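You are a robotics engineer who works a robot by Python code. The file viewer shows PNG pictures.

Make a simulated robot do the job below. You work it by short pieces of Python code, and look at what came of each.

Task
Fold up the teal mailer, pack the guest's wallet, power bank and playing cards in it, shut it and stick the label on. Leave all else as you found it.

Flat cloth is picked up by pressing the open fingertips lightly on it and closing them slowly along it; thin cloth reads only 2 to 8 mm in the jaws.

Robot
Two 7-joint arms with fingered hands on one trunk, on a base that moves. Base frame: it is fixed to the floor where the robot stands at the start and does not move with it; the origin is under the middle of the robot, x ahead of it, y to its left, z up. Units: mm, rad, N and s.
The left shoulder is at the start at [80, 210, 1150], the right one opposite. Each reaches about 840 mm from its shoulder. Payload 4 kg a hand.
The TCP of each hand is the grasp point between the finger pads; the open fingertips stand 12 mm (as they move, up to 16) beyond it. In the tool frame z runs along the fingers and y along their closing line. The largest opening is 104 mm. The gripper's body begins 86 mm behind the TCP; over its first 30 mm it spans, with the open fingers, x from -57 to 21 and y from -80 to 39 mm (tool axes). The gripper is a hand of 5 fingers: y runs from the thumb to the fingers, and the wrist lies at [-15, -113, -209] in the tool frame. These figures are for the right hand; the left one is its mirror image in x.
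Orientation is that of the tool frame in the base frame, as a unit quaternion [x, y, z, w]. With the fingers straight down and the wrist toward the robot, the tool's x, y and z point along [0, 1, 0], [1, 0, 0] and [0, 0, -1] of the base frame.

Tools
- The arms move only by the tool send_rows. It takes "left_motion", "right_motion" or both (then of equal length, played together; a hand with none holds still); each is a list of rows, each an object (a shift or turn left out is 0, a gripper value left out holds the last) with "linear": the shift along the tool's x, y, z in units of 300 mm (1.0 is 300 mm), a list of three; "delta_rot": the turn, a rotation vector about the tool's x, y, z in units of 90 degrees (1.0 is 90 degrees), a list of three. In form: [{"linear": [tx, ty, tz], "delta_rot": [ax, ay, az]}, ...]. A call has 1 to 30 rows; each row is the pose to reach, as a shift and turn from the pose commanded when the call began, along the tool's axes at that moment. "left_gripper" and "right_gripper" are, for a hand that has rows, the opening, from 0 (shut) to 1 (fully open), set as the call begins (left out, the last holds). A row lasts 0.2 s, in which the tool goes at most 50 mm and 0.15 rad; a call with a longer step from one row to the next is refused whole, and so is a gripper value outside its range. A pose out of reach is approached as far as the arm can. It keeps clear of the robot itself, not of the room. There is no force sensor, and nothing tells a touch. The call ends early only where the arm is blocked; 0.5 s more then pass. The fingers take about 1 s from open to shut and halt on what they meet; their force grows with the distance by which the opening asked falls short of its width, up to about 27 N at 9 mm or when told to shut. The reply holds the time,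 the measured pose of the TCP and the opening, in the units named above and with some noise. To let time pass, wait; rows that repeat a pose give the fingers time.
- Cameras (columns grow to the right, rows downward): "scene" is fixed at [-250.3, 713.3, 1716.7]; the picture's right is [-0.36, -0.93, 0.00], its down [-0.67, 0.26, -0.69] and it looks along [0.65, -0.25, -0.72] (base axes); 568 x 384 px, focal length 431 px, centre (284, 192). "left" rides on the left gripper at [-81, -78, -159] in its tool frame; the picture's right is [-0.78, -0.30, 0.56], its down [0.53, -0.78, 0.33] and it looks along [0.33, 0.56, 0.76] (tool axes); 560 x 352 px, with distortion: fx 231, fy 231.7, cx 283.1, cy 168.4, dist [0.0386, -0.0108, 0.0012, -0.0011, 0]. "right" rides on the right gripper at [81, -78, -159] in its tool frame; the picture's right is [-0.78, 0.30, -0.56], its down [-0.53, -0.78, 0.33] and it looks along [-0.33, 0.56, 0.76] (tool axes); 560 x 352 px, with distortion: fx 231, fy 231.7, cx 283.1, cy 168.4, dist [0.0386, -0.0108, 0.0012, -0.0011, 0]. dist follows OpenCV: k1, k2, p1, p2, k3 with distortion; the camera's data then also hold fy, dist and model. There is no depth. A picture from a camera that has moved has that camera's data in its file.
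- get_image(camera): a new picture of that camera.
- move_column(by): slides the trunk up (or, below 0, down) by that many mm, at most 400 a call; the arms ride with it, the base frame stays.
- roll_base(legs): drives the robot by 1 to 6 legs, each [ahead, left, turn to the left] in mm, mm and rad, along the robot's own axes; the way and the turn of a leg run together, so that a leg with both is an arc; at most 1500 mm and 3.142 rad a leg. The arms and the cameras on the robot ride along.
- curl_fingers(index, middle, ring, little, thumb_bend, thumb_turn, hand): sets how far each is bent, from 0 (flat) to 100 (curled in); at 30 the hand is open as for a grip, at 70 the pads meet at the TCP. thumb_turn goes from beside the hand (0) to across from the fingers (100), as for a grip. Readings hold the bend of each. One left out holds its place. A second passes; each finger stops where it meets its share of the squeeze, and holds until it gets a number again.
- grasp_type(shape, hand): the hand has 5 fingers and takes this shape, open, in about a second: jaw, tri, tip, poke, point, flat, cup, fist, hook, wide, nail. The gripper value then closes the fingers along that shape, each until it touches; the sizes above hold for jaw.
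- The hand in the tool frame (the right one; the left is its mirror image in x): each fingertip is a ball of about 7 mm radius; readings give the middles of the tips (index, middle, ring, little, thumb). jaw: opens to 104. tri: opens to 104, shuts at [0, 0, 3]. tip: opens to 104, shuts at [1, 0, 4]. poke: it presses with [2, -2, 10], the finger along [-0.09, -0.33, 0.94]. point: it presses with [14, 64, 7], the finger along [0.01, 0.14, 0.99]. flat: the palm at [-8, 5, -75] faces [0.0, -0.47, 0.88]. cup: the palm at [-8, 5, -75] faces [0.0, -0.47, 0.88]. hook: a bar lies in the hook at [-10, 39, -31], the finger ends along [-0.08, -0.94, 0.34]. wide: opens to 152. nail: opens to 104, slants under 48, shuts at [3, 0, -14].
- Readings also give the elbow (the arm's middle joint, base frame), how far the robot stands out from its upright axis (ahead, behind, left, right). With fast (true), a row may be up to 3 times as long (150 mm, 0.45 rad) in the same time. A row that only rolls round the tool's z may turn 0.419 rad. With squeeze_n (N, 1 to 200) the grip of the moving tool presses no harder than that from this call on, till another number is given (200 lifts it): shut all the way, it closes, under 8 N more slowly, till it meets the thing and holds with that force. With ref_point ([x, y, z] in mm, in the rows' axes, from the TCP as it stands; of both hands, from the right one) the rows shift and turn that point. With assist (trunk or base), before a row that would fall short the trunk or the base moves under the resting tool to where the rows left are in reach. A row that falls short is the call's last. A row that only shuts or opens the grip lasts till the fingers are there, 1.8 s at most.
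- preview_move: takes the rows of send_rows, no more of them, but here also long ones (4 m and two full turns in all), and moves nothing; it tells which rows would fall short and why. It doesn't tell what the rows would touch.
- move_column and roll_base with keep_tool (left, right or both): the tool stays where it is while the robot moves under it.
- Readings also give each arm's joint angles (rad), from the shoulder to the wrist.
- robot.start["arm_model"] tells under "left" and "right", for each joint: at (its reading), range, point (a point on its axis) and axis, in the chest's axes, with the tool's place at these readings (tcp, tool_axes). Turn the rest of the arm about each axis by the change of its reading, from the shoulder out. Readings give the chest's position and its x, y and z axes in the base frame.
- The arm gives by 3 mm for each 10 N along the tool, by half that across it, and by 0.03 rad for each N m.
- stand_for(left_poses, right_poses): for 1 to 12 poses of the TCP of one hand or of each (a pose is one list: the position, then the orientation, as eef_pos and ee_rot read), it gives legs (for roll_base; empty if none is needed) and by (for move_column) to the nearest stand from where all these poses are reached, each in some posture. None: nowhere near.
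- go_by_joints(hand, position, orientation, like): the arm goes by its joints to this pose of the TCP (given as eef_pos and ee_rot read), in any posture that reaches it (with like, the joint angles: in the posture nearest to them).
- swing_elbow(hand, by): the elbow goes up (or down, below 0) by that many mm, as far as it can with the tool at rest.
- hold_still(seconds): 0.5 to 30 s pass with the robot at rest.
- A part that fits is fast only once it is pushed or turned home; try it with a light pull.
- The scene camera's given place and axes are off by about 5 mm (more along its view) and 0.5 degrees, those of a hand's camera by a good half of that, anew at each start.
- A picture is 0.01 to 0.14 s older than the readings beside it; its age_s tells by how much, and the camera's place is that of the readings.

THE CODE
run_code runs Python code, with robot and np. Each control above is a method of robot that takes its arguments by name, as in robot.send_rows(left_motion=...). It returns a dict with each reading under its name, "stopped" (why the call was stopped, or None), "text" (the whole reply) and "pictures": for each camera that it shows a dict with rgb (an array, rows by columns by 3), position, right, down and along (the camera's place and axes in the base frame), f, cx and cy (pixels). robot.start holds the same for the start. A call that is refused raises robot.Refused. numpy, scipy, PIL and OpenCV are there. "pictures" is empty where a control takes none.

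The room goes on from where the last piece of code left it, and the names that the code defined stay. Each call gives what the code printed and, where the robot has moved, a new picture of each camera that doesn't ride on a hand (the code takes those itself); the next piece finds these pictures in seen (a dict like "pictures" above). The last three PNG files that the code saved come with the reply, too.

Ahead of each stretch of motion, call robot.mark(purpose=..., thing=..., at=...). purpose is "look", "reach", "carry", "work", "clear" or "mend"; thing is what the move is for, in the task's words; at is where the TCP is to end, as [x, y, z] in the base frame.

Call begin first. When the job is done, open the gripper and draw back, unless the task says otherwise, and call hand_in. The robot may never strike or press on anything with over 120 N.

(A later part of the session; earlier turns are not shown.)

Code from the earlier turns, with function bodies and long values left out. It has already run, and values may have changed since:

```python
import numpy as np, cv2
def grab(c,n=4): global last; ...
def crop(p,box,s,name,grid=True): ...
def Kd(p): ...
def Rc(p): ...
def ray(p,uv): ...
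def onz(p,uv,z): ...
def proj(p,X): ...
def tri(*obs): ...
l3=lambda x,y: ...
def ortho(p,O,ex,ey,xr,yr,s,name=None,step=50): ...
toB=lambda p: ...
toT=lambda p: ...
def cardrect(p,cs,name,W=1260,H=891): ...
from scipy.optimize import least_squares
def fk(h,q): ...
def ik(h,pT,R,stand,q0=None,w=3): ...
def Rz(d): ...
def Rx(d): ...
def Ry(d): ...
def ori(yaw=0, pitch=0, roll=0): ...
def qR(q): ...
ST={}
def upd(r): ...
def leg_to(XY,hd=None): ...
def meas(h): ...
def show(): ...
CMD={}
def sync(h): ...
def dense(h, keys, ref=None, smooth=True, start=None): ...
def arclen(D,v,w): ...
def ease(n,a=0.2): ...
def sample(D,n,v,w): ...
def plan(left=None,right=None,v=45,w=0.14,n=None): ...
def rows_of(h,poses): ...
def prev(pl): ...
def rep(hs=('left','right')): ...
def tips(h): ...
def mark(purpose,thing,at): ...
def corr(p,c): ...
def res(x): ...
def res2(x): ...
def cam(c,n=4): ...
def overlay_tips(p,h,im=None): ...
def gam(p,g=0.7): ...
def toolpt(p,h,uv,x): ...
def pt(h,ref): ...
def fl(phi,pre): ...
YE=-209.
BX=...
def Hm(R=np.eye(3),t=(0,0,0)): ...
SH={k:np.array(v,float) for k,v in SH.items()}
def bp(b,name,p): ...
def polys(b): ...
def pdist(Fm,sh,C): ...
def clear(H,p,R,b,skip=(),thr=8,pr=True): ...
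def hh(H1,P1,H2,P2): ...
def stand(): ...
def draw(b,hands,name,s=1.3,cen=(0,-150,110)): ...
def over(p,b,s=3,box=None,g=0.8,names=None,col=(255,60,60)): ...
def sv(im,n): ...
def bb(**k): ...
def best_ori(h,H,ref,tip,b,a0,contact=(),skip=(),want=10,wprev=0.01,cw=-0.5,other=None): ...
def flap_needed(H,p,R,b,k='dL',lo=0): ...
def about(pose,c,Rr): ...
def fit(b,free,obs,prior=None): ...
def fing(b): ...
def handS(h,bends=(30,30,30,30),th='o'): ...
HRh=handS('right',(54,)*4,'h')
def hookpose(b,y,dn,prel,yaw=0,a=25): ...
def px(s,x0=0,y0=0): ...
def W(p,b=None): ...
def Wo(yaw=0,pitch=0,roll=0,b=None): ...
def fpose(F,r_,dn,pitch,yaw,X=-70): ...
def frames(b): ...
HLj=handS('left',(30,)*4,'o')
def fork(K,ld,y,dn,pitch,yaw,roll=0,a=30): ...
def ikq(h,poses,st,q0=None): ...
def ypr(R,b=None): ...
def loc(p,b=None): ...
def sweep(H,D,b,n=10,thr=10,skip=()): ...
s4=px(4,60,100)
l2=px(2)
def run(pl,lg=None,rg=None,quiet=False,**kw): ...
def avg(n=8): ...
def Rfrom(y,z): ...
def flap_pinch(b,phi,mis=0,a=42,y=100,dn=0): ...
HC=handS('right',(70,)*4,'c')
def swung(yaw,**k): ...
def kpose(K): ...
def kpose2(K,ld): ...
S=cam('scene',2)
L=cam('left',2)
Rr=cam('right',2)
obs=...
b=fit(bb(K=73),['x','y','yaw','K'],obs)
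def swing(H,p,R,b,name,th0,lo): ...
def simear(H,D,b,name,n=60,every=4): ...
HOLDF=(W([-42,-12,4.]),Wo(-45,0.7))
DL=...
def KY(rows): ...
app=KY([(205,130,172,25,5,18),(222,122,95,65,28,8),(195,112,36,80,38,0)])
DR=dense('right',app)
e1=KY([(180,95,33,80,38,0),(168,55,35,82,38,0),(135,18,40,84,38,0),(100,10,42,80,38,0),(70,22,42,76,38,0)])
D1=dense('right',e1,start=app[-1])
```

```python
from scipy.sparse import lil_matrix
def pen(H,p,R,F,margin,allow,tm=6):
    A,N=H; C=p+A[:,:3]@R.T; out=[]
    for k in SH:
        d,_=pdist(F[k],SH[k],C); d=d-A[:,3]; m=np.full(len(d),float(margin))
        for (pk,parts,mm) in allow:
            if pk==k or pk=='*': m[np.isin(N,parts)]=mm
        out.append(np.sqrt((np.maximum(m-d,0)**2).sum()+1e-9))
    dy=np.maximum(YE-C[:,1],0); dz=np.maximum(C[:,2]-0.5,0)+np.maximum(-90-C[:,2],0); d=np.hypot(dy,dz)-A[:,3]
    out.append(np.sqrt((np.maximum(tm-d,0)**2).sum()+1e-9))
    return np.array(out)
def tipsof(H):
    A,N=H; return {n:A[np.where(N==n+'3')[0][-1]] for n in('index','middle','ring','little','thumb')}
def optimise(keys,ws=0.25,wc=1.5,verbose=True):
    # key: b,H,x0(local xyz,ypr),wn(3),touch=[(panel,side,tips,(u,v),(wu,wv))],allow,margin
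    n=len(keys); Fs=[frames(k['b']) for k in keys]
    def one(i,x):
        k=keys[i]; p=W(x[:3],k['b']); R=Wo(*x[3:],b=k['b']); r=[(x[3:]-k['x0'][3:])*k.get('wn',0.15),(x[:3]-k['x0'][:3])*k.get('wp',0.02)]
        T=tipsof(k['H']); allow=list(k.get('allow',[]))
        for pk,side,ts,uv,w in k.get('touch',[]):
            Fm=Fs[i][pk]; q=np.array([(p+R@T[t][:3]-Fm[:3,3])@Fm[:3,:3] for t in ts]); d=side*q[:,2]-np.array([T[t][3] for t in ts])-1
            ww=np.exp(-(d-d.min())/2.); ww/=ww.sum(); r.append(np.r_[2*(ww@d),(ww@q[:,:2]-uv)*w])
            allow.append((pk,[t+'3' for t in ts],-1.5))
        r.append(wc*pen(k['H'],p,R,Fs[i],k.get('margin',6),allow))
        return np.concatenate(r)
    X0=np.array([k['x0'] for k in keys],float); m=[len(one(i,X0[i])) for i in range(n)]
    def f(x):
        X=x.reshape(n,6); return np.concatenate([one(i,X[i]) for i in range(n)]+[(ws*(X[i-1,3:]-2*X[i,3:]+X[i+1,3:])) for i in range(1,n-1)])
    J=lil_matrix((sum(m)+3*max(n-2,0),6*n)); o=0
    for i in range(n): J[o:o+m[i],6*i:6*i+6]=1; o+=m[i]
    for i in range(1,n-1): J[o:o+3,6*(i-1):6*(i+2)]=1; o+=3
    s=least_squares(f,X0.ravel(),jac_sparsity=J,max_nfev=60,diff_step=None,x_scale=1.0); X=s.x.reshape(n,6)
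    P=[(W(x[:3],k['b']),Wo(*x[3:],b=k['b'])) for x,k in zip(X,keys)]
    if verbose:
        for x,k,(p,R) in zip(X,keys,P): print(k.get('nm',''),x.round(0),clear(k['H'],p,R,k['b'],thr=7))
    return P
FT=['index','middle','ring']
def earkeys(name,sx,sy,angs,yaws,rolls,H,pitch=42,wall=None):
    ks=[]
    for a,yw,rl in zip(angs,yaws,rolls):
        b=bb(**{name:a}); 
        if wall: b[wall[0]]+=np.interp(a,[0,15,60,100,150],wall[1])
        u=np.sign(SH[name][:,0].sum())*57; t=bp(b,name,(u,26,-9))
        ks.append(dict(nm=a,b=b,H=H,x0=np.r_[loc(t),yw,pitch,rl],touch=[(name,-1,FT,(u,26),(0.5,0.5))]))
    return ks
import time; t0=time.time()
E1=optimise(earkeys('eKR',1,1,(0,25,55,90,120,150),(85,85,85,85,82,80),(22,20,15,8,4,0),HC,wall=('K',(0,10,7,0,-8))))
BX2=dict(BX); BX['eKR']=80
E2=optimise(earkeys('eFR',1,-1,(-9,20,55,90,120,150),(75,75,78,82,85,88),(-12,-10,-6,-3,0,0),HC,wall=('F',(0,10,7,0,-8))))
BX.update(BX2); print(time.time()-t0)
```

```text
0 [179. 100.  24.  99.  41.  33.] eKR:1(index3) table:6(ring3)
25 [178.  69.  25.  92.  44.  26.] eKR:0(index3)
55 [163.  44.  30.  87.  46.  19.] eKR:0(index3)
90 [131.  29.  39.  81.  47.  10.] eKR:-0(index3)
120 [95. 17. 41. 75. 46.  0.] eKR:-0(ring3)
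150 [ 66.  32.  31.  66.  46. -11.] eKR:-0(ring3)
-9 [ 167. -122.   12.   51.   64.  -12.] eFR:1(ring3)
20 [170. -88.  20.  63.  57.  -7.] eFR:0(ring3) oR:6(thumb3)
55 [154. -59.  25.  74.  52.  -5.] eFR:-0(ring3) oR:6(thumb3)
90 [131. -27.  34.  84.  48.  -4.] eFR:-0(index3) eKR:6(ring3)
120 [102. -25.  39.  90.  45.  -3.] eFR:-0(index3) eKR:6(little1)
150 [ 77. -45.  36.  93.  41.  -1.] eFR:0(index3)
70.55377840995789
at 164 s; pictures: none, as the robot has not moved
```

```python
def pen(H,p,R,F,margin,allow,tm=6):
    A,N=H; C=p+A[:,:3]@R.T; out=[]
    for k in SH:
        Fm=F[k]; z=(C-Fm[:3,3])@Fm[:3,2]; ix=np.where(np.abs(z)-A[:,3]-1<margin)[0]
        if len(ix)==0: out.append(3e-5); continue
        d,_=pdist(Fm,SH[k],C[ix]); d=d-A[ix,3]
        if d.min()>=margin: out.append(3e-5); continue
        m=np.full(len(d),float(margin))
        for (pk,parts,mm) in allow:
            if pk==k or pk=='*': m[[n in parts for n in N[ix]]]=mm
        out.append(np.sqrt((np.maximum(m-d,0)**2).sum()+1e-9))
    dy=np.maximum(YE-C[:,1],0); dz=np.maximum(C[:,2]-0.5,0)+np.maximum(-90-C[:,2],0); d=np.hypot(dy,dz)-A[:,3]
    out.append(np.sqrt((np.maximum(tm-d,0)**2).sum()+1e-9))
    return np.array(out)
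BX['eKR']=80; t0=time.time()
ks=earkeys('eFR',1,-1,(-9,20,55,90,120,150),(85,85,85,88,90,92),(-12,-10,-6,-3,0,0),HC,pitch=45,wall=('F',(0,10,7,0,-8)))
for k in ks: k['wn']=np.array([0.5,0.25,0.15]); k['margin']=4; t=k['touch'][0]; k['touch']=[(t[0],t[1],FT+['little'],(t[3][0],32),(0.4,0.3))]
E2=optimise(ks); BX['eKR']=0; print(time.time()-t0)
app=KY([(205,130,172,25,5,22),(228,128,100,72,28,28),(200,122,34,99,41,33)])
DR=dense('right',app); sweep(HRh,DR,BX,n=10,thr=12); sweep(HC,DR,BX,n=10,thr=12)
pl=plan(left=DL,right=DR); prev(pl)
prev(plan(right=dense('right',app+E1+E2),v=60,w=0.2))
```

```text
-9 [ 162. -131.   -4.   84.   44.  -28.] eFR:1(little3)
20 [ 163. -101.    7.   85.   45.  -18.] eFR:-0(little3)
55 [154. -67.  22.  85.  46. -11.] eFR:-1(ring3) oR:4(thumb3)
90 [131. -29.  40.  88.  46.  -5.] eFR:-1(index3) eKR:4(little3)
120 [102. -27.  44.  90.  45.  -1.] eFR:-0(index3)
150 [ 77. -47.  41.  92.  45.   2.] eFR:-0(index3)
8.116276979446411
   0 [143. 135. 179.] 
   44 [171. 133. 178.] 
   89 [195. 131. 175.] 
   133 [207. 130. 170.] 
   177 [216. 129. 159.] 
   222 [223. 128. 140.] 
   266 [227. 128. 118.] 
   310 [228. 128.  95.] 
   355 [218. 126.  66.] 
   399 [200. 122.  34.] table:8(thumb3)
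   0 [143. 135. 179.] dR:-4(thumb3)
   44 [171. 133. 178.] dR:-2(thumb3)
   89 [195. 131. 175.] dR:1(index3)
   133 [207. 130. 170.] 
   177 [216. 129. 159.] 
   222 [223. 128. 140.] 
   266 [227. 128. 118.] 
   310 [228. 128.  95.] 
   355 [218. 126.  66.] 
   399 [200. 122.  34.] 
preview 14 rows: every row is in reach
left fingertips at the last pose, as now bent (base frame): [[378.0, 685.0, 856.0], [394.0, 692.0, 855.0], [409.0, 700.0, 859.0], [420.0, 710.0, 879.0], [327.0, 787.0, 856.0]]
right fingertips at the last pose, as now bent (base frame): [[428.0, 501.0, 897.0], [442.0, 499.0, 887.0], [457.0, 495.0, 881.0], [476.0, 487.0, 882.0], [399.0, 444.0, 851.0]]
preview 24 rows: every row is in reach
right fingertips at the last pose, as now bent (base frame): [[290.0, 664.0, 906.0], [307.0, 660.0, 905.0], [322.0, 654.0, 908.0], [336.0, 644.0, 918.0], [281.0, 609.0, 851.0]]
at 167 s; pictures: scene
```

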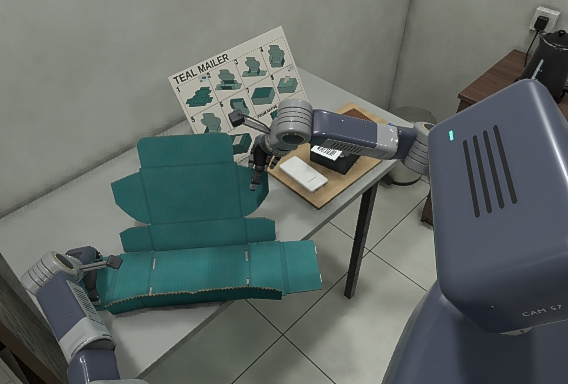

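```python
def part(pl,a,b=None): return {h:ps[a:b] for h,ps in pl.items()}
print([loc(p).round(0).tolist() for p,R in pl['right']])
k=next(i for i,(p,R) in enumerate(pl['right']) if loc(p)[0]>208)+1
pl['left']+= [(HOLDF[0]+[0,0,5],HOLDF[1]),HOLDF]
e=dense('right',[(W([186,110,27]),E1[0][1])],start=pl['right'][-1]); pl['right']+=sample(e,2,45,0.14)
mark('reach','teal mailer',pl['right'][-1][0])
run(part(pl,0,k),quiet=True); run(part(pl,k),rg=0.0)
print(loc(tips('left')),ST['left_bend'],loc(tips('right')))
S=cam('scene',2); L=cam('left',1); Rr=cam('right',1)
sv(over(S,BX,4,(60,100,360,384)),'a.png')
sv(over(L,BX,2),'b.png')
sv(over(Rr,BX,2),'c.png')
```

```text
[[155.0, 134.0, 179.0], [170.0, 133.0, 178.0], [187.0, 132.0, 176.0], [201.0, 130.0, 174.0], [208.0, 130.0, 170.0], [215.0, 129.0, 161.0], [220.0, 129.0, 149.0], [224.0, 128.0, 133.0], [227.0, 128.0, 117.0], [228.0, 128.0, 100.0], [224.0, 127.0, 81.0], [215.0, 125.0, 60.0], [206.0, 123.0, 44.0], [200.0, 122.0, 34.0]]
left at [-59.5 -86.8  10.8] err [0.9 1.3 6.8] rot err deg [ 0.6 -0.7  0.2] w 101.2 elb [-298.6 -362.   207. ] q [0.32, 1.07, -1.05, 0.82, 1.49, -1.28, -1.22]
right at [ 192.6 -140.9   28.8] err [-0.2 -0.1  1.8] rot err deg [ 0.1  0.1 -0.1] w 0.3 elb [ 401.7 -506.1  136.1] q [1.01, 0.76, -1.23, 0.98, 2.19, -1.19, -1.15]
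[[  3.4  26.8   9.3]
 [ -7.5  38.4   9.5]
 [-19.8  51.2  11.7]
 [-32.8  60.   32.7]
 [-84.6 -52.5   8.1]] [30.0, 30.0, 30.0, 31.0, 28.0, 97.0] [[179.5 103.2  32.1]
 [179.9 117.8  21.6]
 [178.7 133.8  16.8]
 [183.8 152.1  15.9]
 [189.6 106.5  22.7]]
at 172 s; pictures: scene, a.png, b.png, c.png
```

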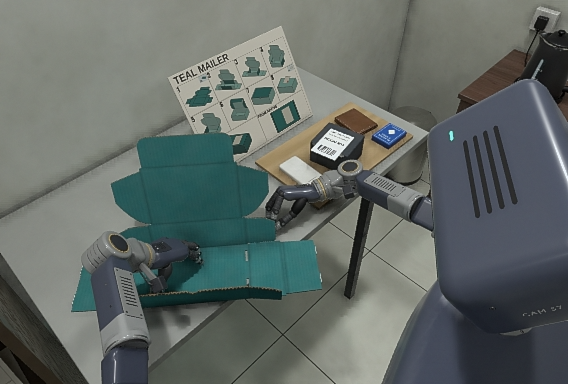

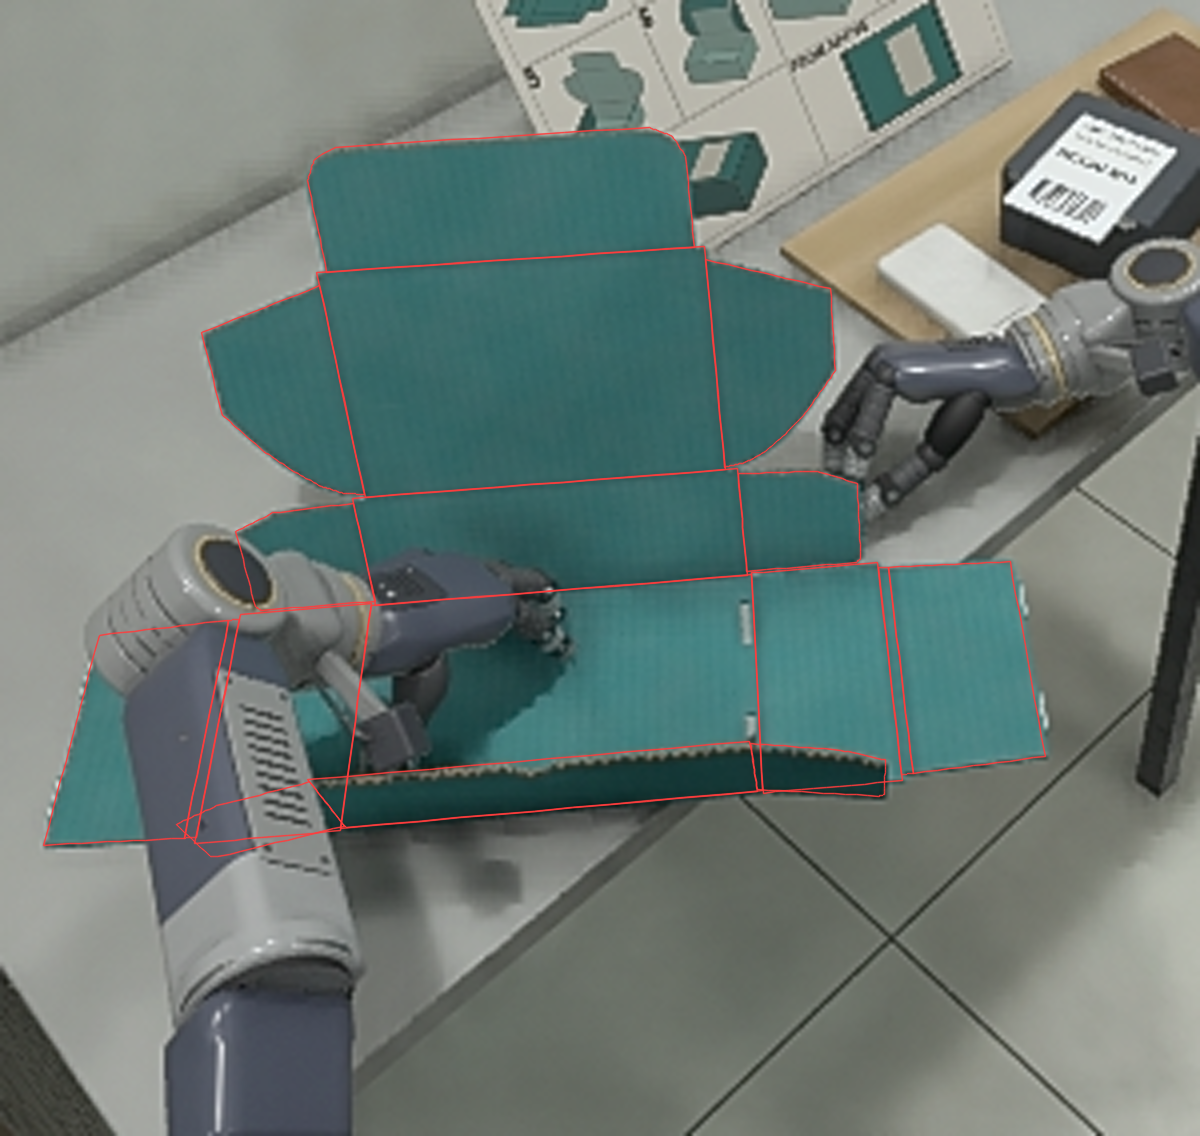

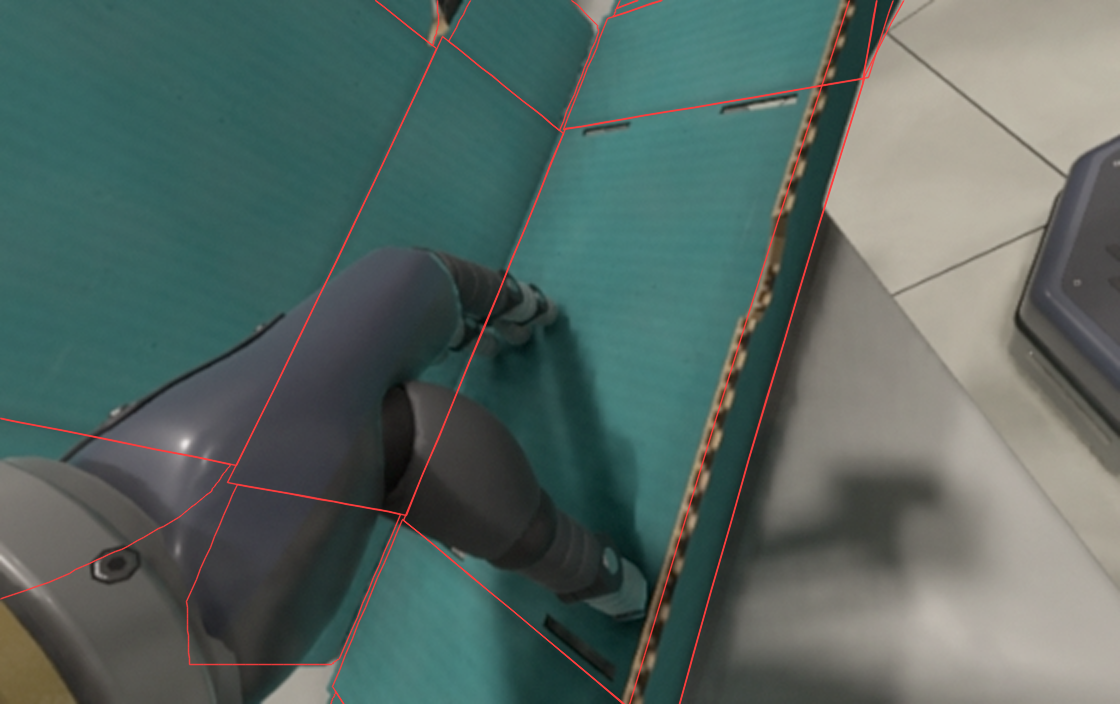

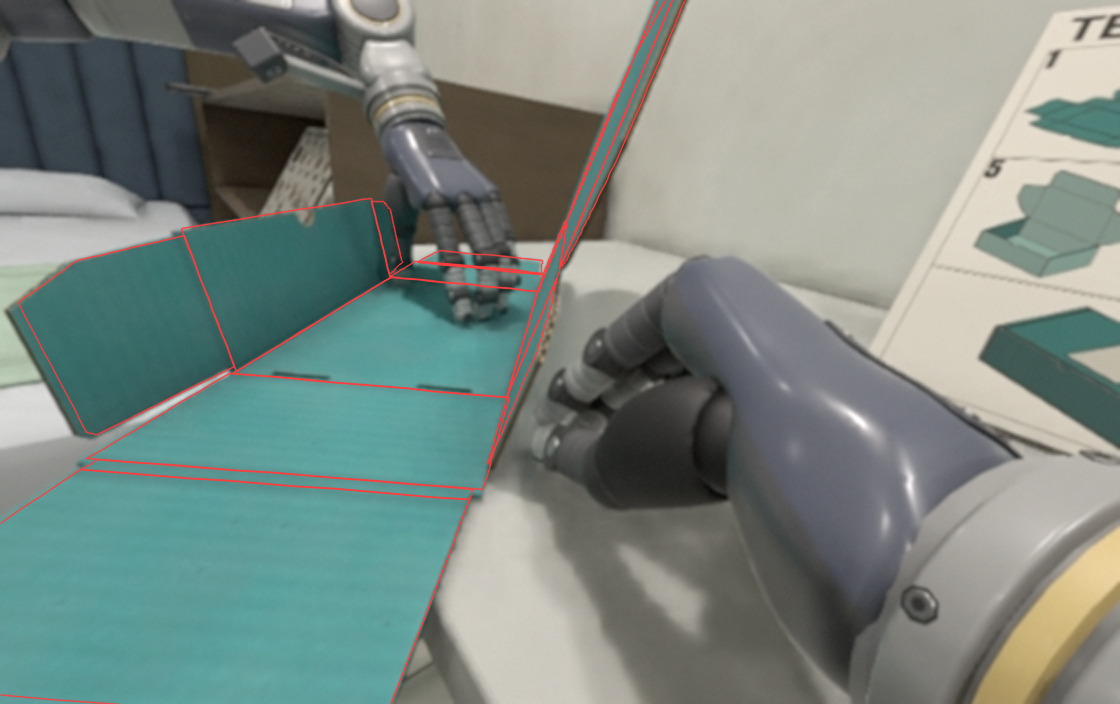

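```python
D=dense('right',E1); pl=plan(right=D,v=22); prev(pl)
mark('work','teal mailer',E1[-1][0])
run(pl)
S=cam('scene',1); L=cam('left',1); Rr=cam('right',1)
b=bb(eKR=150,K=65)
sv(over(S,b,4,(60,100,360,384)),'a.png')
sv(over(L,b,2),'b.png')
sv(over(Rr,b,2),'c.png')
```

```text
preview 10 rows: every row is in reach
right fingertips at the last pose, as now bent (base frame): [[366.0, 632.0, 871.0], [378.0, 621.0, 873.0], [389.0, 610.0, 880.0], [395.0, 595.0, 892.0], [367.0, 622.0, 866.0]]
right at [  49.5 -121.3   32.5] err [-0.7  2.3  1. ] rot err deg [ 0.1 -0.4 -0. ] w 0.3 elb [ 225.7 -615.9   58.6] q [1.6, -0.02, -1.84, 1.63, 0.76, -0.26, -0.98]
at 175 s; pictures: scene, a.png, b.png, c.png
```

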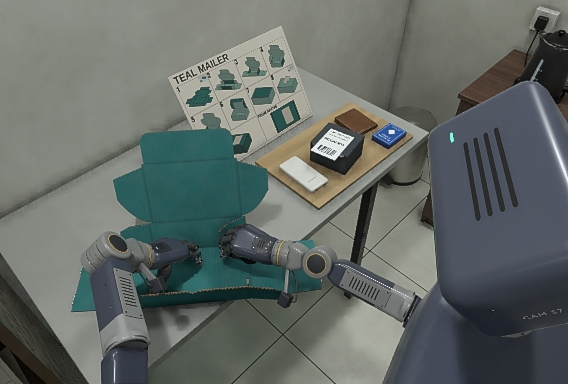

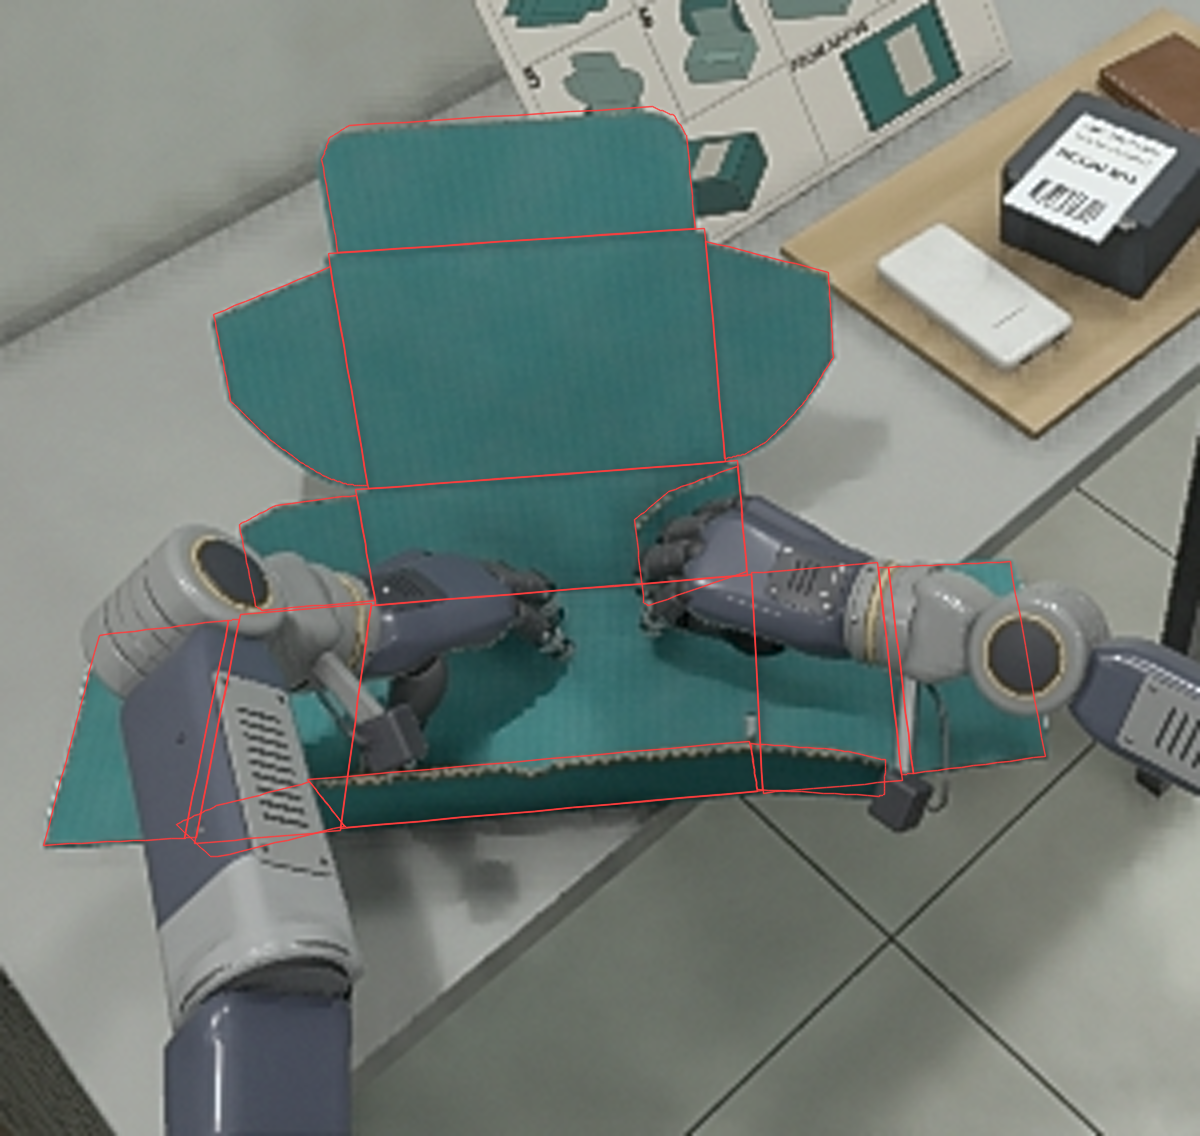

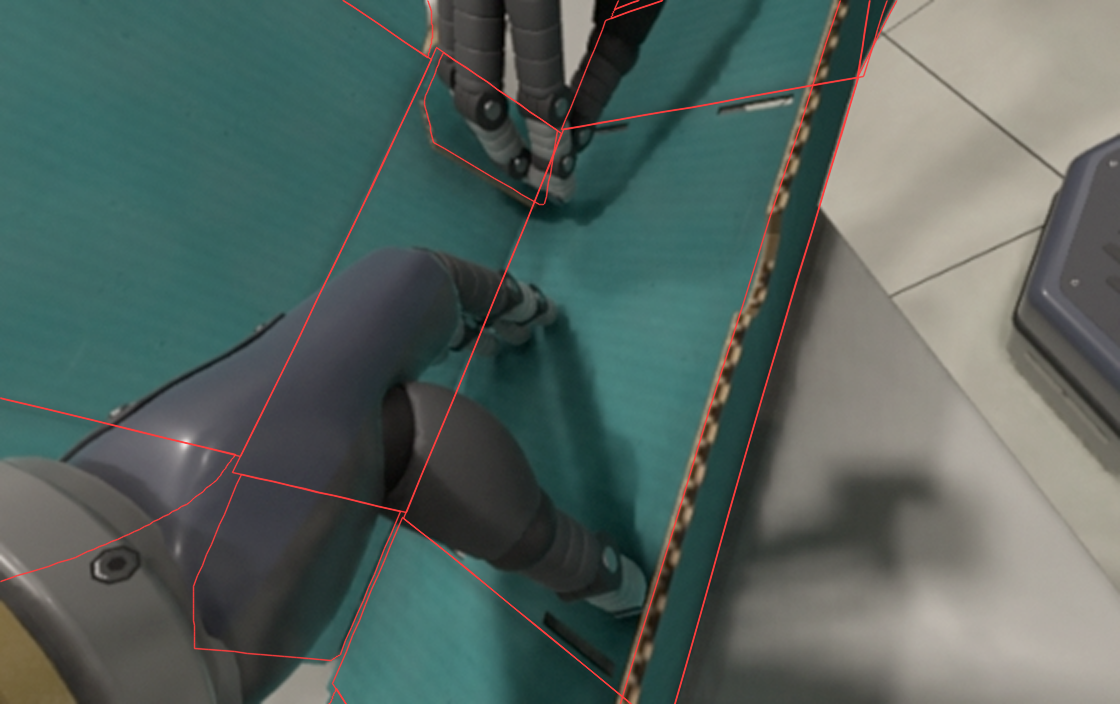

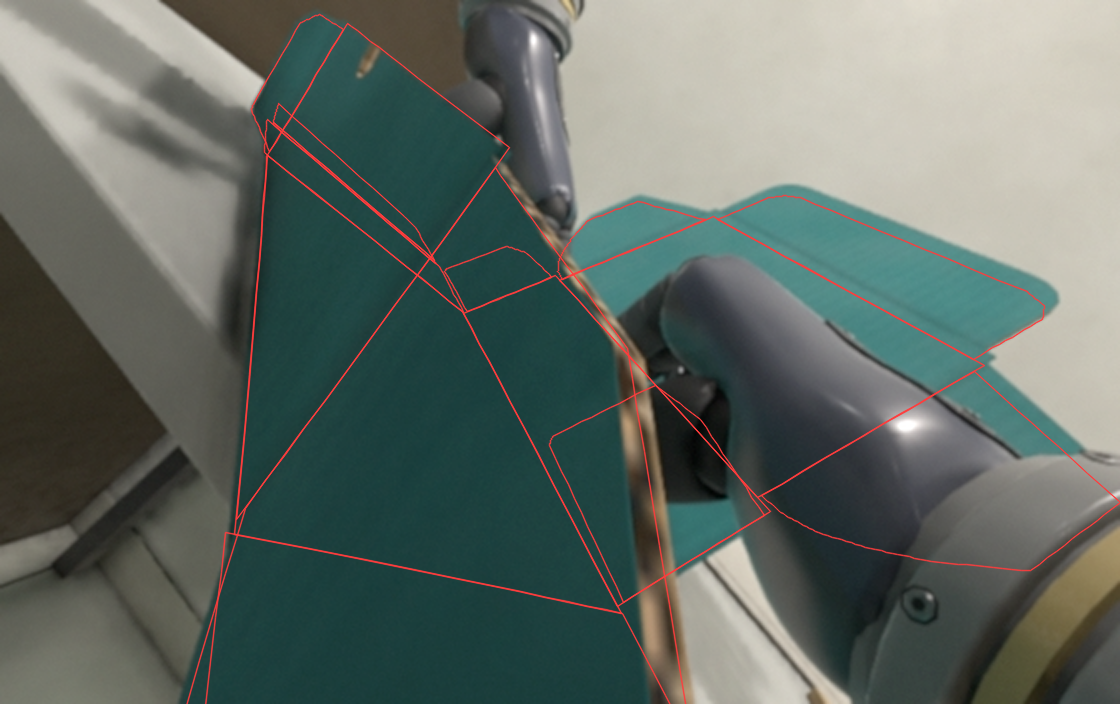

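```python
BX['eKR']=82
tr=[E1[4]]+KY([(140,18,42,82,46,0),(205,-25,42,85,45,-8),(222,-95,28,86,44,-18),(200,-146,4,85,44,-27),(170,-142,-3,84,44,-28)])
D=dense('right',tr); sweep(HC,D,BX,n=16,thr=10)
D2=dense('right',E2,start=tr[-1]); simear(HC,D2,bb(F=83),'eFR')
prev(plan(right=dense('right',tr+E2),v=40))
```

```text
0 [66. 32. 31.] eKR:-0(thenar)
   27 [72. 26. 36.] eKR:-2(thenar)
   53 [82. 22. 39.] eKR:-3(thumb2)
   80 [95. 17. 41.] eKR:-7(little1)
   106 [116.  18.  42.] eKR:-9(ring2)
   133 [142.  17.  42.] eKR:0(index3)
   160 [163.   7.  42.] 
   186 [184.  -6.  42.] 
   213 [203. -23.  42.] 
   239 [215. -42.  40.] 
   266 [221. -67.  36.] 
   293 [222. -91.  29.] 
   319 [ 218. -112.   21.] 
   346 [ 209. -135.   10.] 
   372 [ 196. -148.    2.] 
   399 [ 170. -142.   -3.] 
   0 [ 170. -142.   -3.] -8 free | 
   27 [ 162. -130.   -4.] -8 free | 
   54 [ 160. -122.   -2.] -1 little3 at [-54.  29.  -9.] | 
   81 [ 162. -114.    1.] 9 little3 at [-54.  30.  -9.] | 
   108 [ 164. -106.    5.] 19 little3 at [-57.  31.  -9.] | oR:9(ring3)
   135 [163. -95.   9.] 30 little3 at [-59.  32.  -9.] | oR:6(middle3)
   162 [160. -82.  15.] 43 little3 at [-64.  34.  -9.] | oR:-3(thumb3) sR:8(thumb2)
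   189 [155. -69.  21.] 54 ring3 at [-51.  25.  -9.] | oR:3(thumb3)
   216 [149. -57.  27.] 67 ring3 at [-57.  29.  -9.] | oR:9(thumb3)
   243 [142. -45.  33.] 77 middle3 at [-50.  30.  -9.] | 
   271 [135. -33.  38.] 87 middle3 at [-59.  33.  -9.] | 
   298 [125. -25.  41.] 98 index3 at [-49.  36.  -9.] | eKR:-1(little3)
   325 [109. -24.  43.] 115 index3 at [-53.  38.  -9.] | eKR:-1(little2)
   352 [ 97. -30.  43.] 130 index3 at [-51.  39.  -9.] | eKR:10(little1)
   379 [ 86. -39.  43.] 146 index3 at [-50.  39.  -9.] | 
   399 [ 77. -47.  41.] 158 index3 at [-53.  39.  -9.] | 
max 157.52631033423896
preview 17 rows: every row is in reach
right fingertips at the last pose, as now bent (base frame): [[282.0, 638.0, 880.0], [299.0, 635.0, 881.0], [315.0, 629.0, 883.0], [329.0, 619.0, 892.0], [289.0, 637.0, 886.0]]
at 175 s; pictures: scene
```

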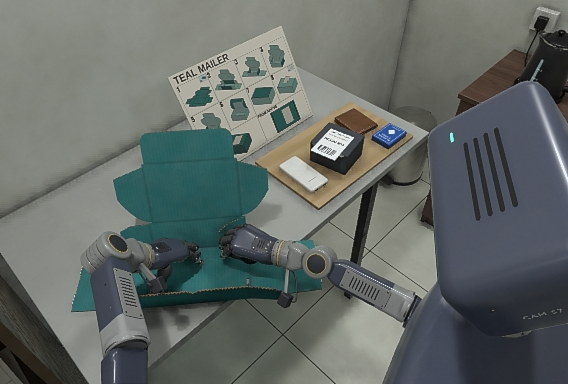

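```python
E2=KY([(162,-130,-2,84,44,-28),(164,-102,13,85,45,-18),(155,-70,26,85,45,-11),(130,-36,39,88,45,-5),(104,-32,42,90,45,-1),(79,-48,40,92,45,2)])
D2=dense('right',E2,start=tr[-1]); simear(HC,D2,bb(F=83),'eFR',every=6)
mark('reach','teal mailer',tr[-1][0])
run(plan(right=D,v=42))
Rr=cam('right',1); sv(over(Rr,BX,2),'c.png')
S=cam('scene',1); sv(over(S,BX,4,(60,100,360,384)),'a.png')
```

```text
0 [ 170. -142.   -3.] -8 free | 
   41 [ 161. -126.   -1.] -6 little3 at [-55.  32.  -9.] | 
   81 [ 162. -116.    4.] 7 little3 at [-54.  34.  -9.] | 
   122 [ 164. -105.   11.] 20 little3 at [-58.  37.  -9.] | 
   162 [162. -89.  18.] 37 little3 at [-62.  39.  -9.] | oR:4(thumb3)
   203 [155. -70.  26.] 55 ring3 at [-51.  30.  -9.] | oR:8(thumb3)
   243 [144. -54.  33.] 74 ring3 at [-59.  34.  -9.] | 
   284 [131. -38.  39.] 91 index3 at [-37.  34.  -9.] | 
   325 [112. -30.  42.] 115 index3 at [-45.  37.  -9.] | eKR:2(little3)
   365 [ 94. -37.  42.] 138 index3 at [-47.  38.  -9.] | 
   399 [ 79. -48.  40.] 159 index3 at [-50.  38.  -9.] | 
max 158.52631033423896
right at [  16.7 -324.    -4.9] err [-2.1 -0.2 -1.9] rot err deg [-0.1 -0.3  0.3] w 0.3 elb [ -30.3 -678.7  215.2] q [1.3, -1.02, -0.44, 1.91, 1.05, -1.42, -2.64]
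at 179 s; pictures: scene, c.png, a.png
```

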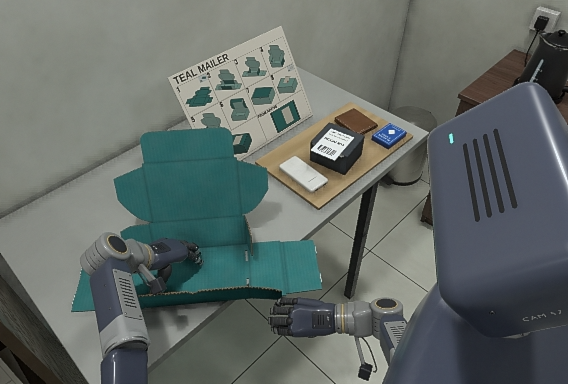

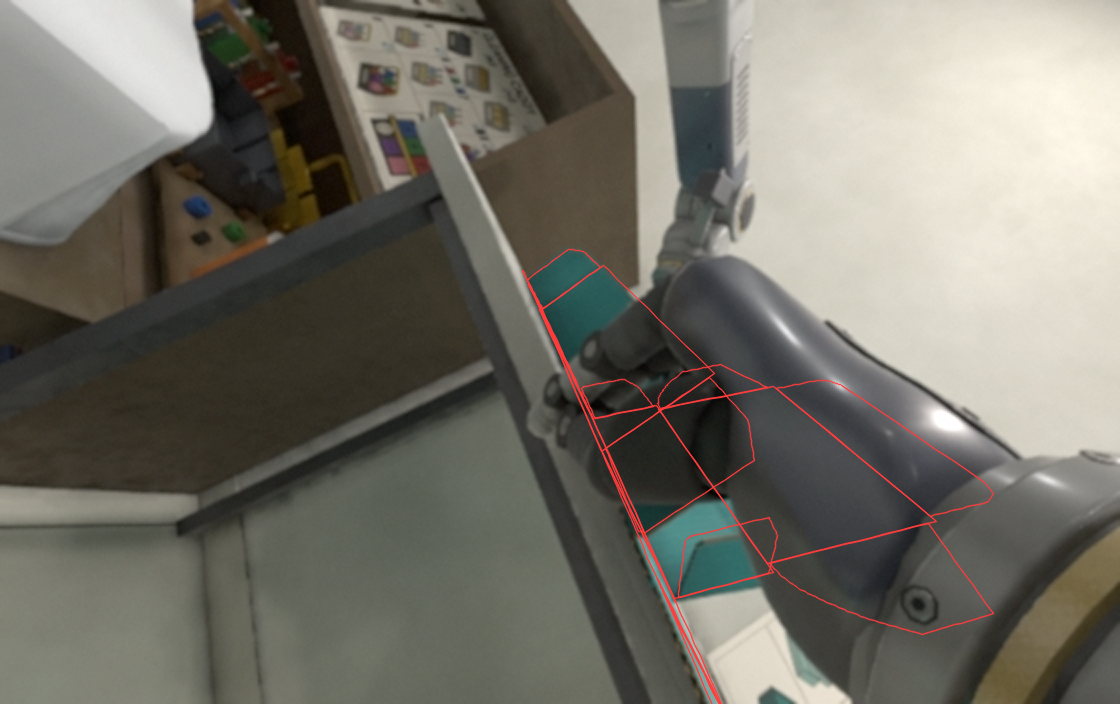

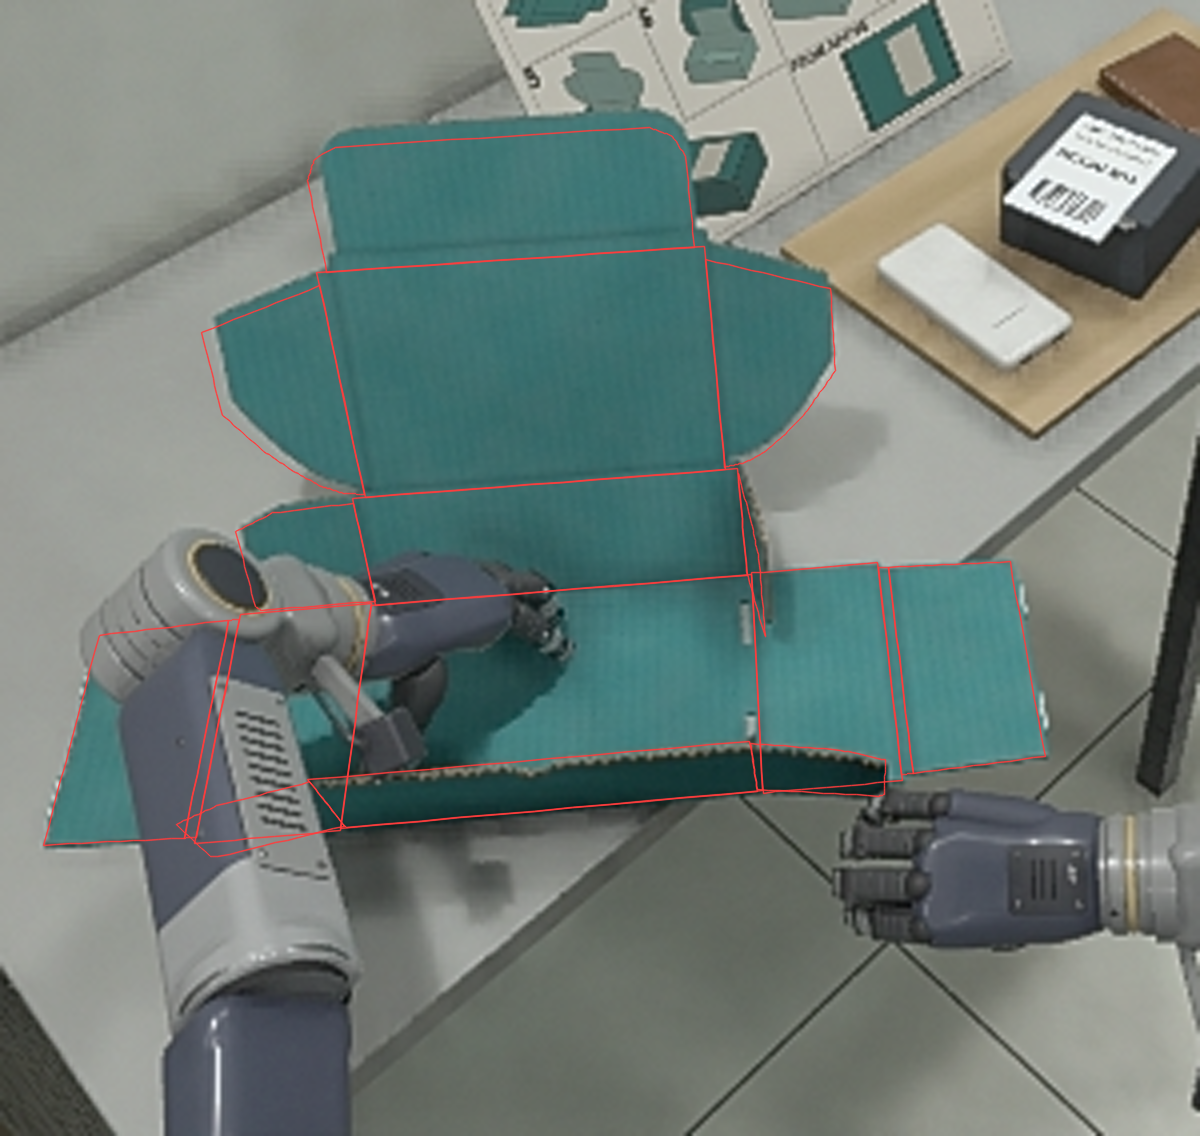

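```python
BX.update(K=66,eKR=78)
E2[-1]=KY([(81,-46,40,92,45,2)])[0]
pl=plan(right=dense('right',E2),v=24); prev(pl)
mark('work','teal mailer',E2[-1][0])
run(pl)
S=cam('scene',1); L=cam('left',1); Rr=cam('right',1)
b=bb(eFR=150,F=72)
sv(over(S,b,4,(60,100,360,384)),'a.png')
sv(over(L,b,2),'b.png')
sv(over(Rr,b,2),'c.png')
```

```text
preview 9 rows: every row is in reach
right fingertips at the last pose, as now bent (base frame): [[282.0, 634.0, 879.0], [299.0, 632.0, 880.0], [315.0, 627.0, 883.0], [329.0, 615.0, 891.0], [289.0, 633.0, 885.0]]
right at [  13.9 -194.2   40.8] err [ 1.8 -1.2  0.8] rot err deg [-0.2 -0.1 -0.1] w 0.3 elb [  93.9 -600.5   86.6] q [1.71, -0.43, -1.37, 1.67, 1.0, -1.27, -1.48]
at 183 s; pictures: scene, a.png, b.png, c.png
```

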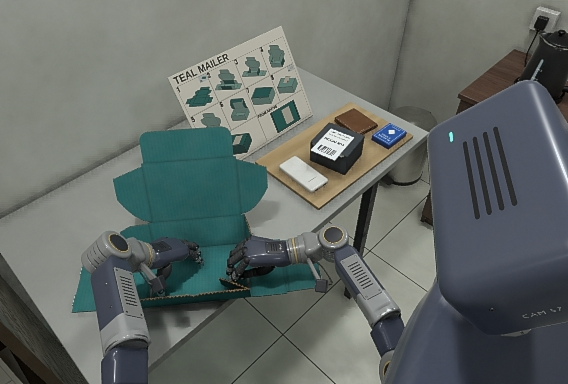

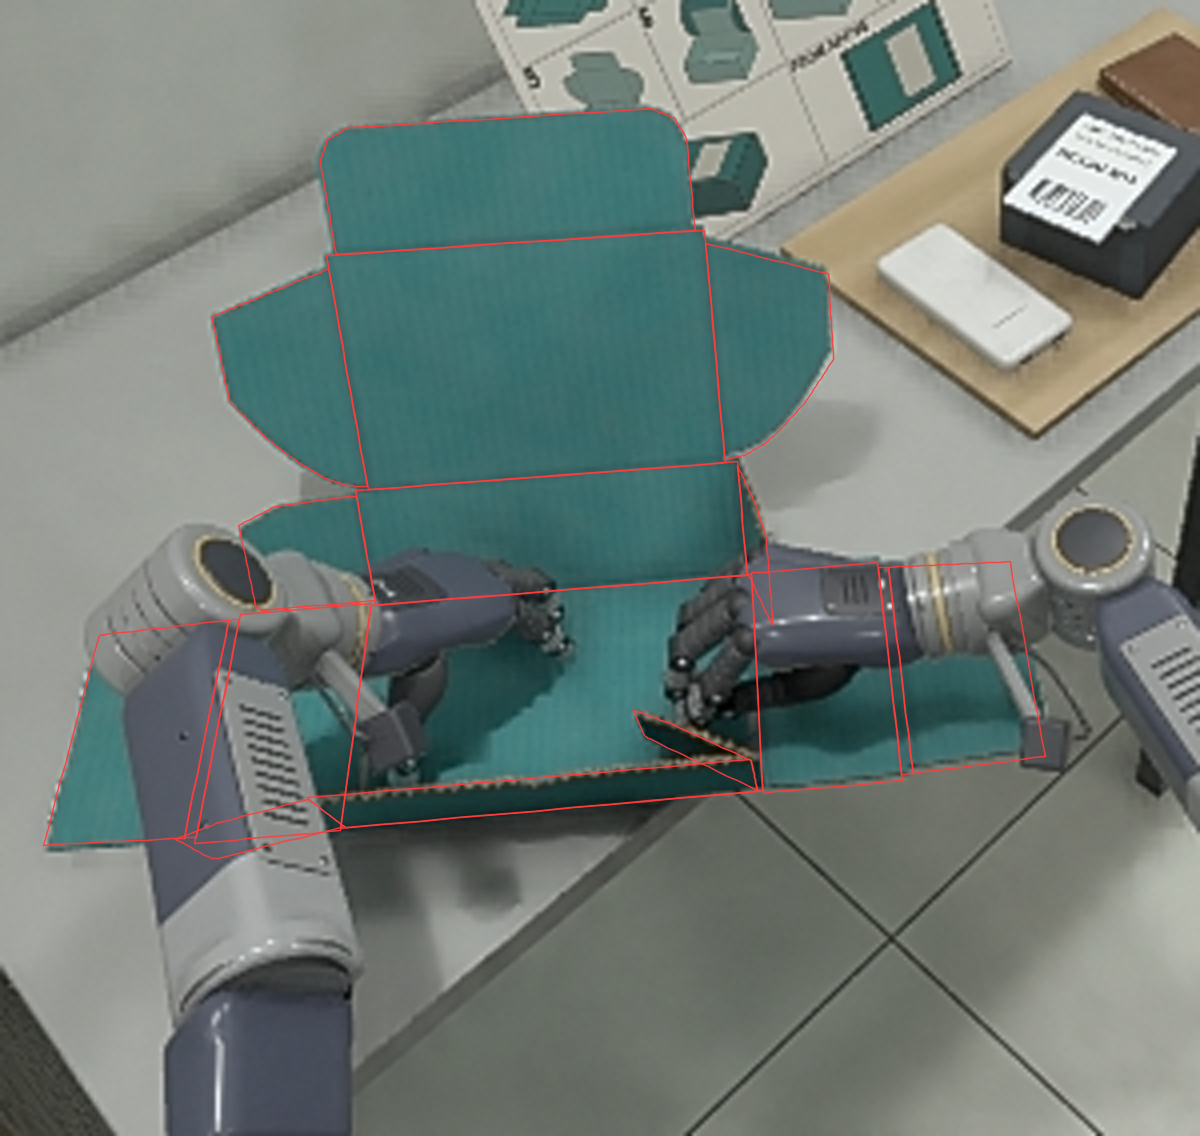

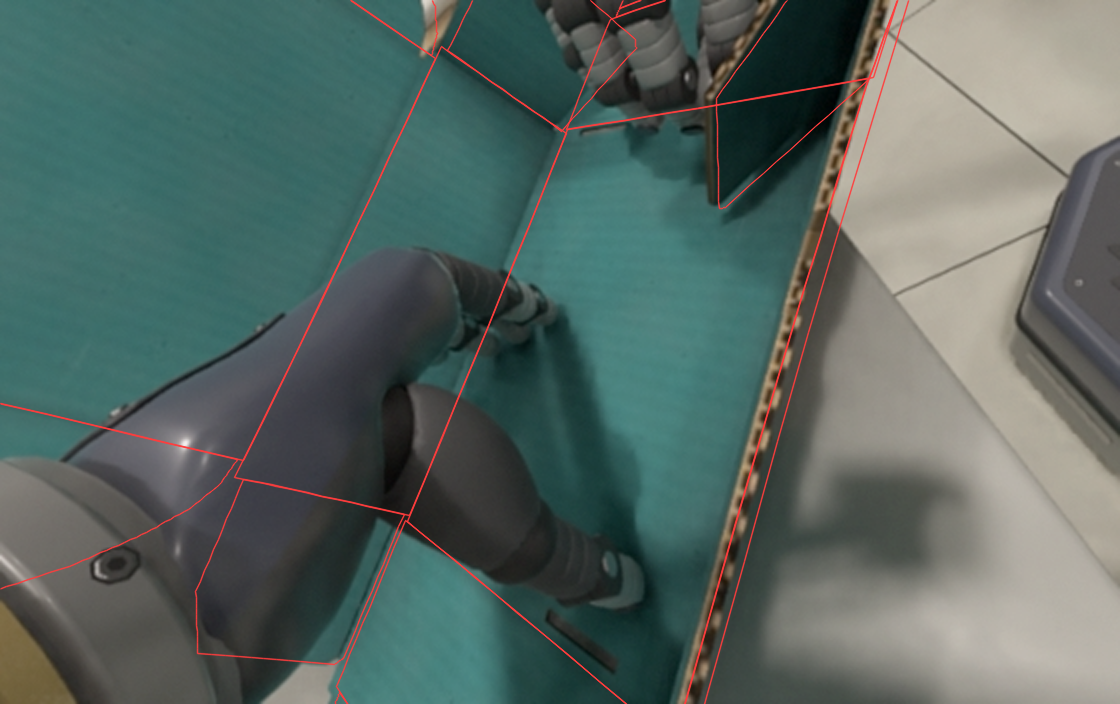

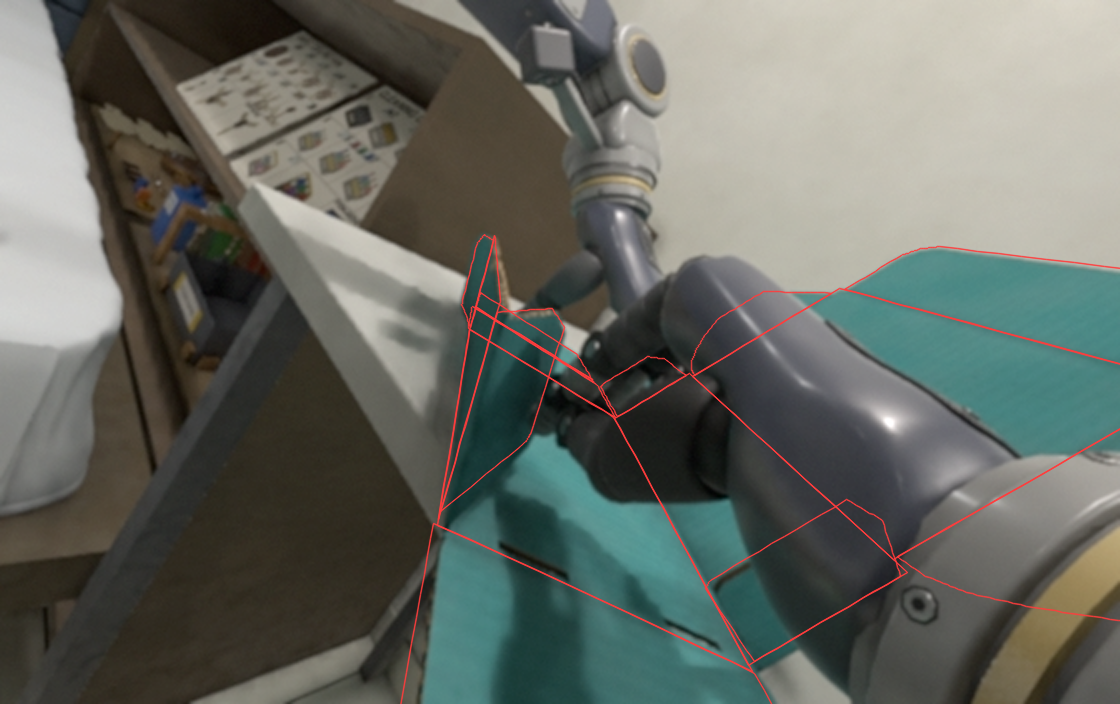

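```python
BX.update(F=76,eFR=78)
def sideb(s,o,rel,**k):
    ss=min(rel*0.75,90); return bb(**{'o'+s:o,'s'+s:ss,'i'+s:rel-ss},**k)
def spinch(s,o,ab,mis,u=-10,v=56):
    b=sideb(s,o,ab-o); sg=1 if s=='R' else -1
    return (bp(b,'i'+s,(-sg*u,v,0)),Wo(90*sg,90-ab+mis)),b
SP=[(0,0,-27),(8,30,-18),(20,65,-5),(40,105,10),(58,138,26)]
for k in SP:
    P,b=spinch('R',*k); print(k,loc(P[0]),clear(HC,*P,b,thr=20),hh(HC,P,HLj,HOLDF))
P0=spinch('R',*SP[0])[0]
ret=KY([(112,-33,42,90,45,0),(160,-28,44,90,46,0),(255,-14,48,90,54,0),(305,-10,26,90,61,0),(306,-10,4,90,63,0)])
D=dense('right',ret); sweep(HC,D,BX,n=10)
D1=dense('right',[(P0[0]+[0,0,0],P0[1])],start=ret[-1]); sweep(HRh,D1,BX,n=5,thr=25)
prev(plan(right=dense('right',ret+[spinch('R',*k)[0] for k in SP]),v=45))
```

```text
(0, 0, -27) [260.  -10.    1.5] iR:-4(index3) (236, np.str_('middle3'), np.str_('index3'))
(8, 30, -18) [251.1 -10.   43.3] iR:-3(index3) (228, np.str_('middle3'), np.str_('index2'))
(20, 65, -5) [220.2 -10.   84.7] iR:-2(middle3) (202, np.str_('middle3'), np.str_('index1'))
(40, 105, 10) [164.5 -10.  113.2] iR:-4(little3) (144, np.str_('middle1'), np.str_('palm'))
(58, 138, 26) [115.5 -10.  112.1] iR:-8(little3) (90, np.str_('middle1'), np.str_('palm'))
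   0 [ 81. -46.  40.] eFR:-12(thenar)
   44 [107. -35.  42.] eFR:-7(thumb3)
   89 [135. -30.  43.] eFR:-8(middle3) eKR:6(little3)
   133 [163. -28.  44.] 
   177 [191. -24.  46.] 
   222 [220. -19.  47.] 
   266 [247. -15.  48.] 
   310 [277. -12.  44.] 
   355 [303. -10.  30.] 
   399 [306. -10.   4.] 
   0 [306. -10.   4.] iR:18(index3)
   100 [294. -10.   3.] iR:16(index3)
   200 [283. -10.   3.] iR:16(index3)
   299 [272. -10.   2.] iR:15(index3)
   399 [260. -10.   1.] iR:14(thumb3)
preview 20 rows: every row is in reach
right fingertips at the last pose, as now bent (base frame): [[306.0, 588.0, 950.0], [323.0, 586.0, 949.0], [340.0, 584.0, 951.0], [358.0, 586.0, 962.0], [315.0, 592.0, 952.0]]
at 185 s; pictures: scene
```

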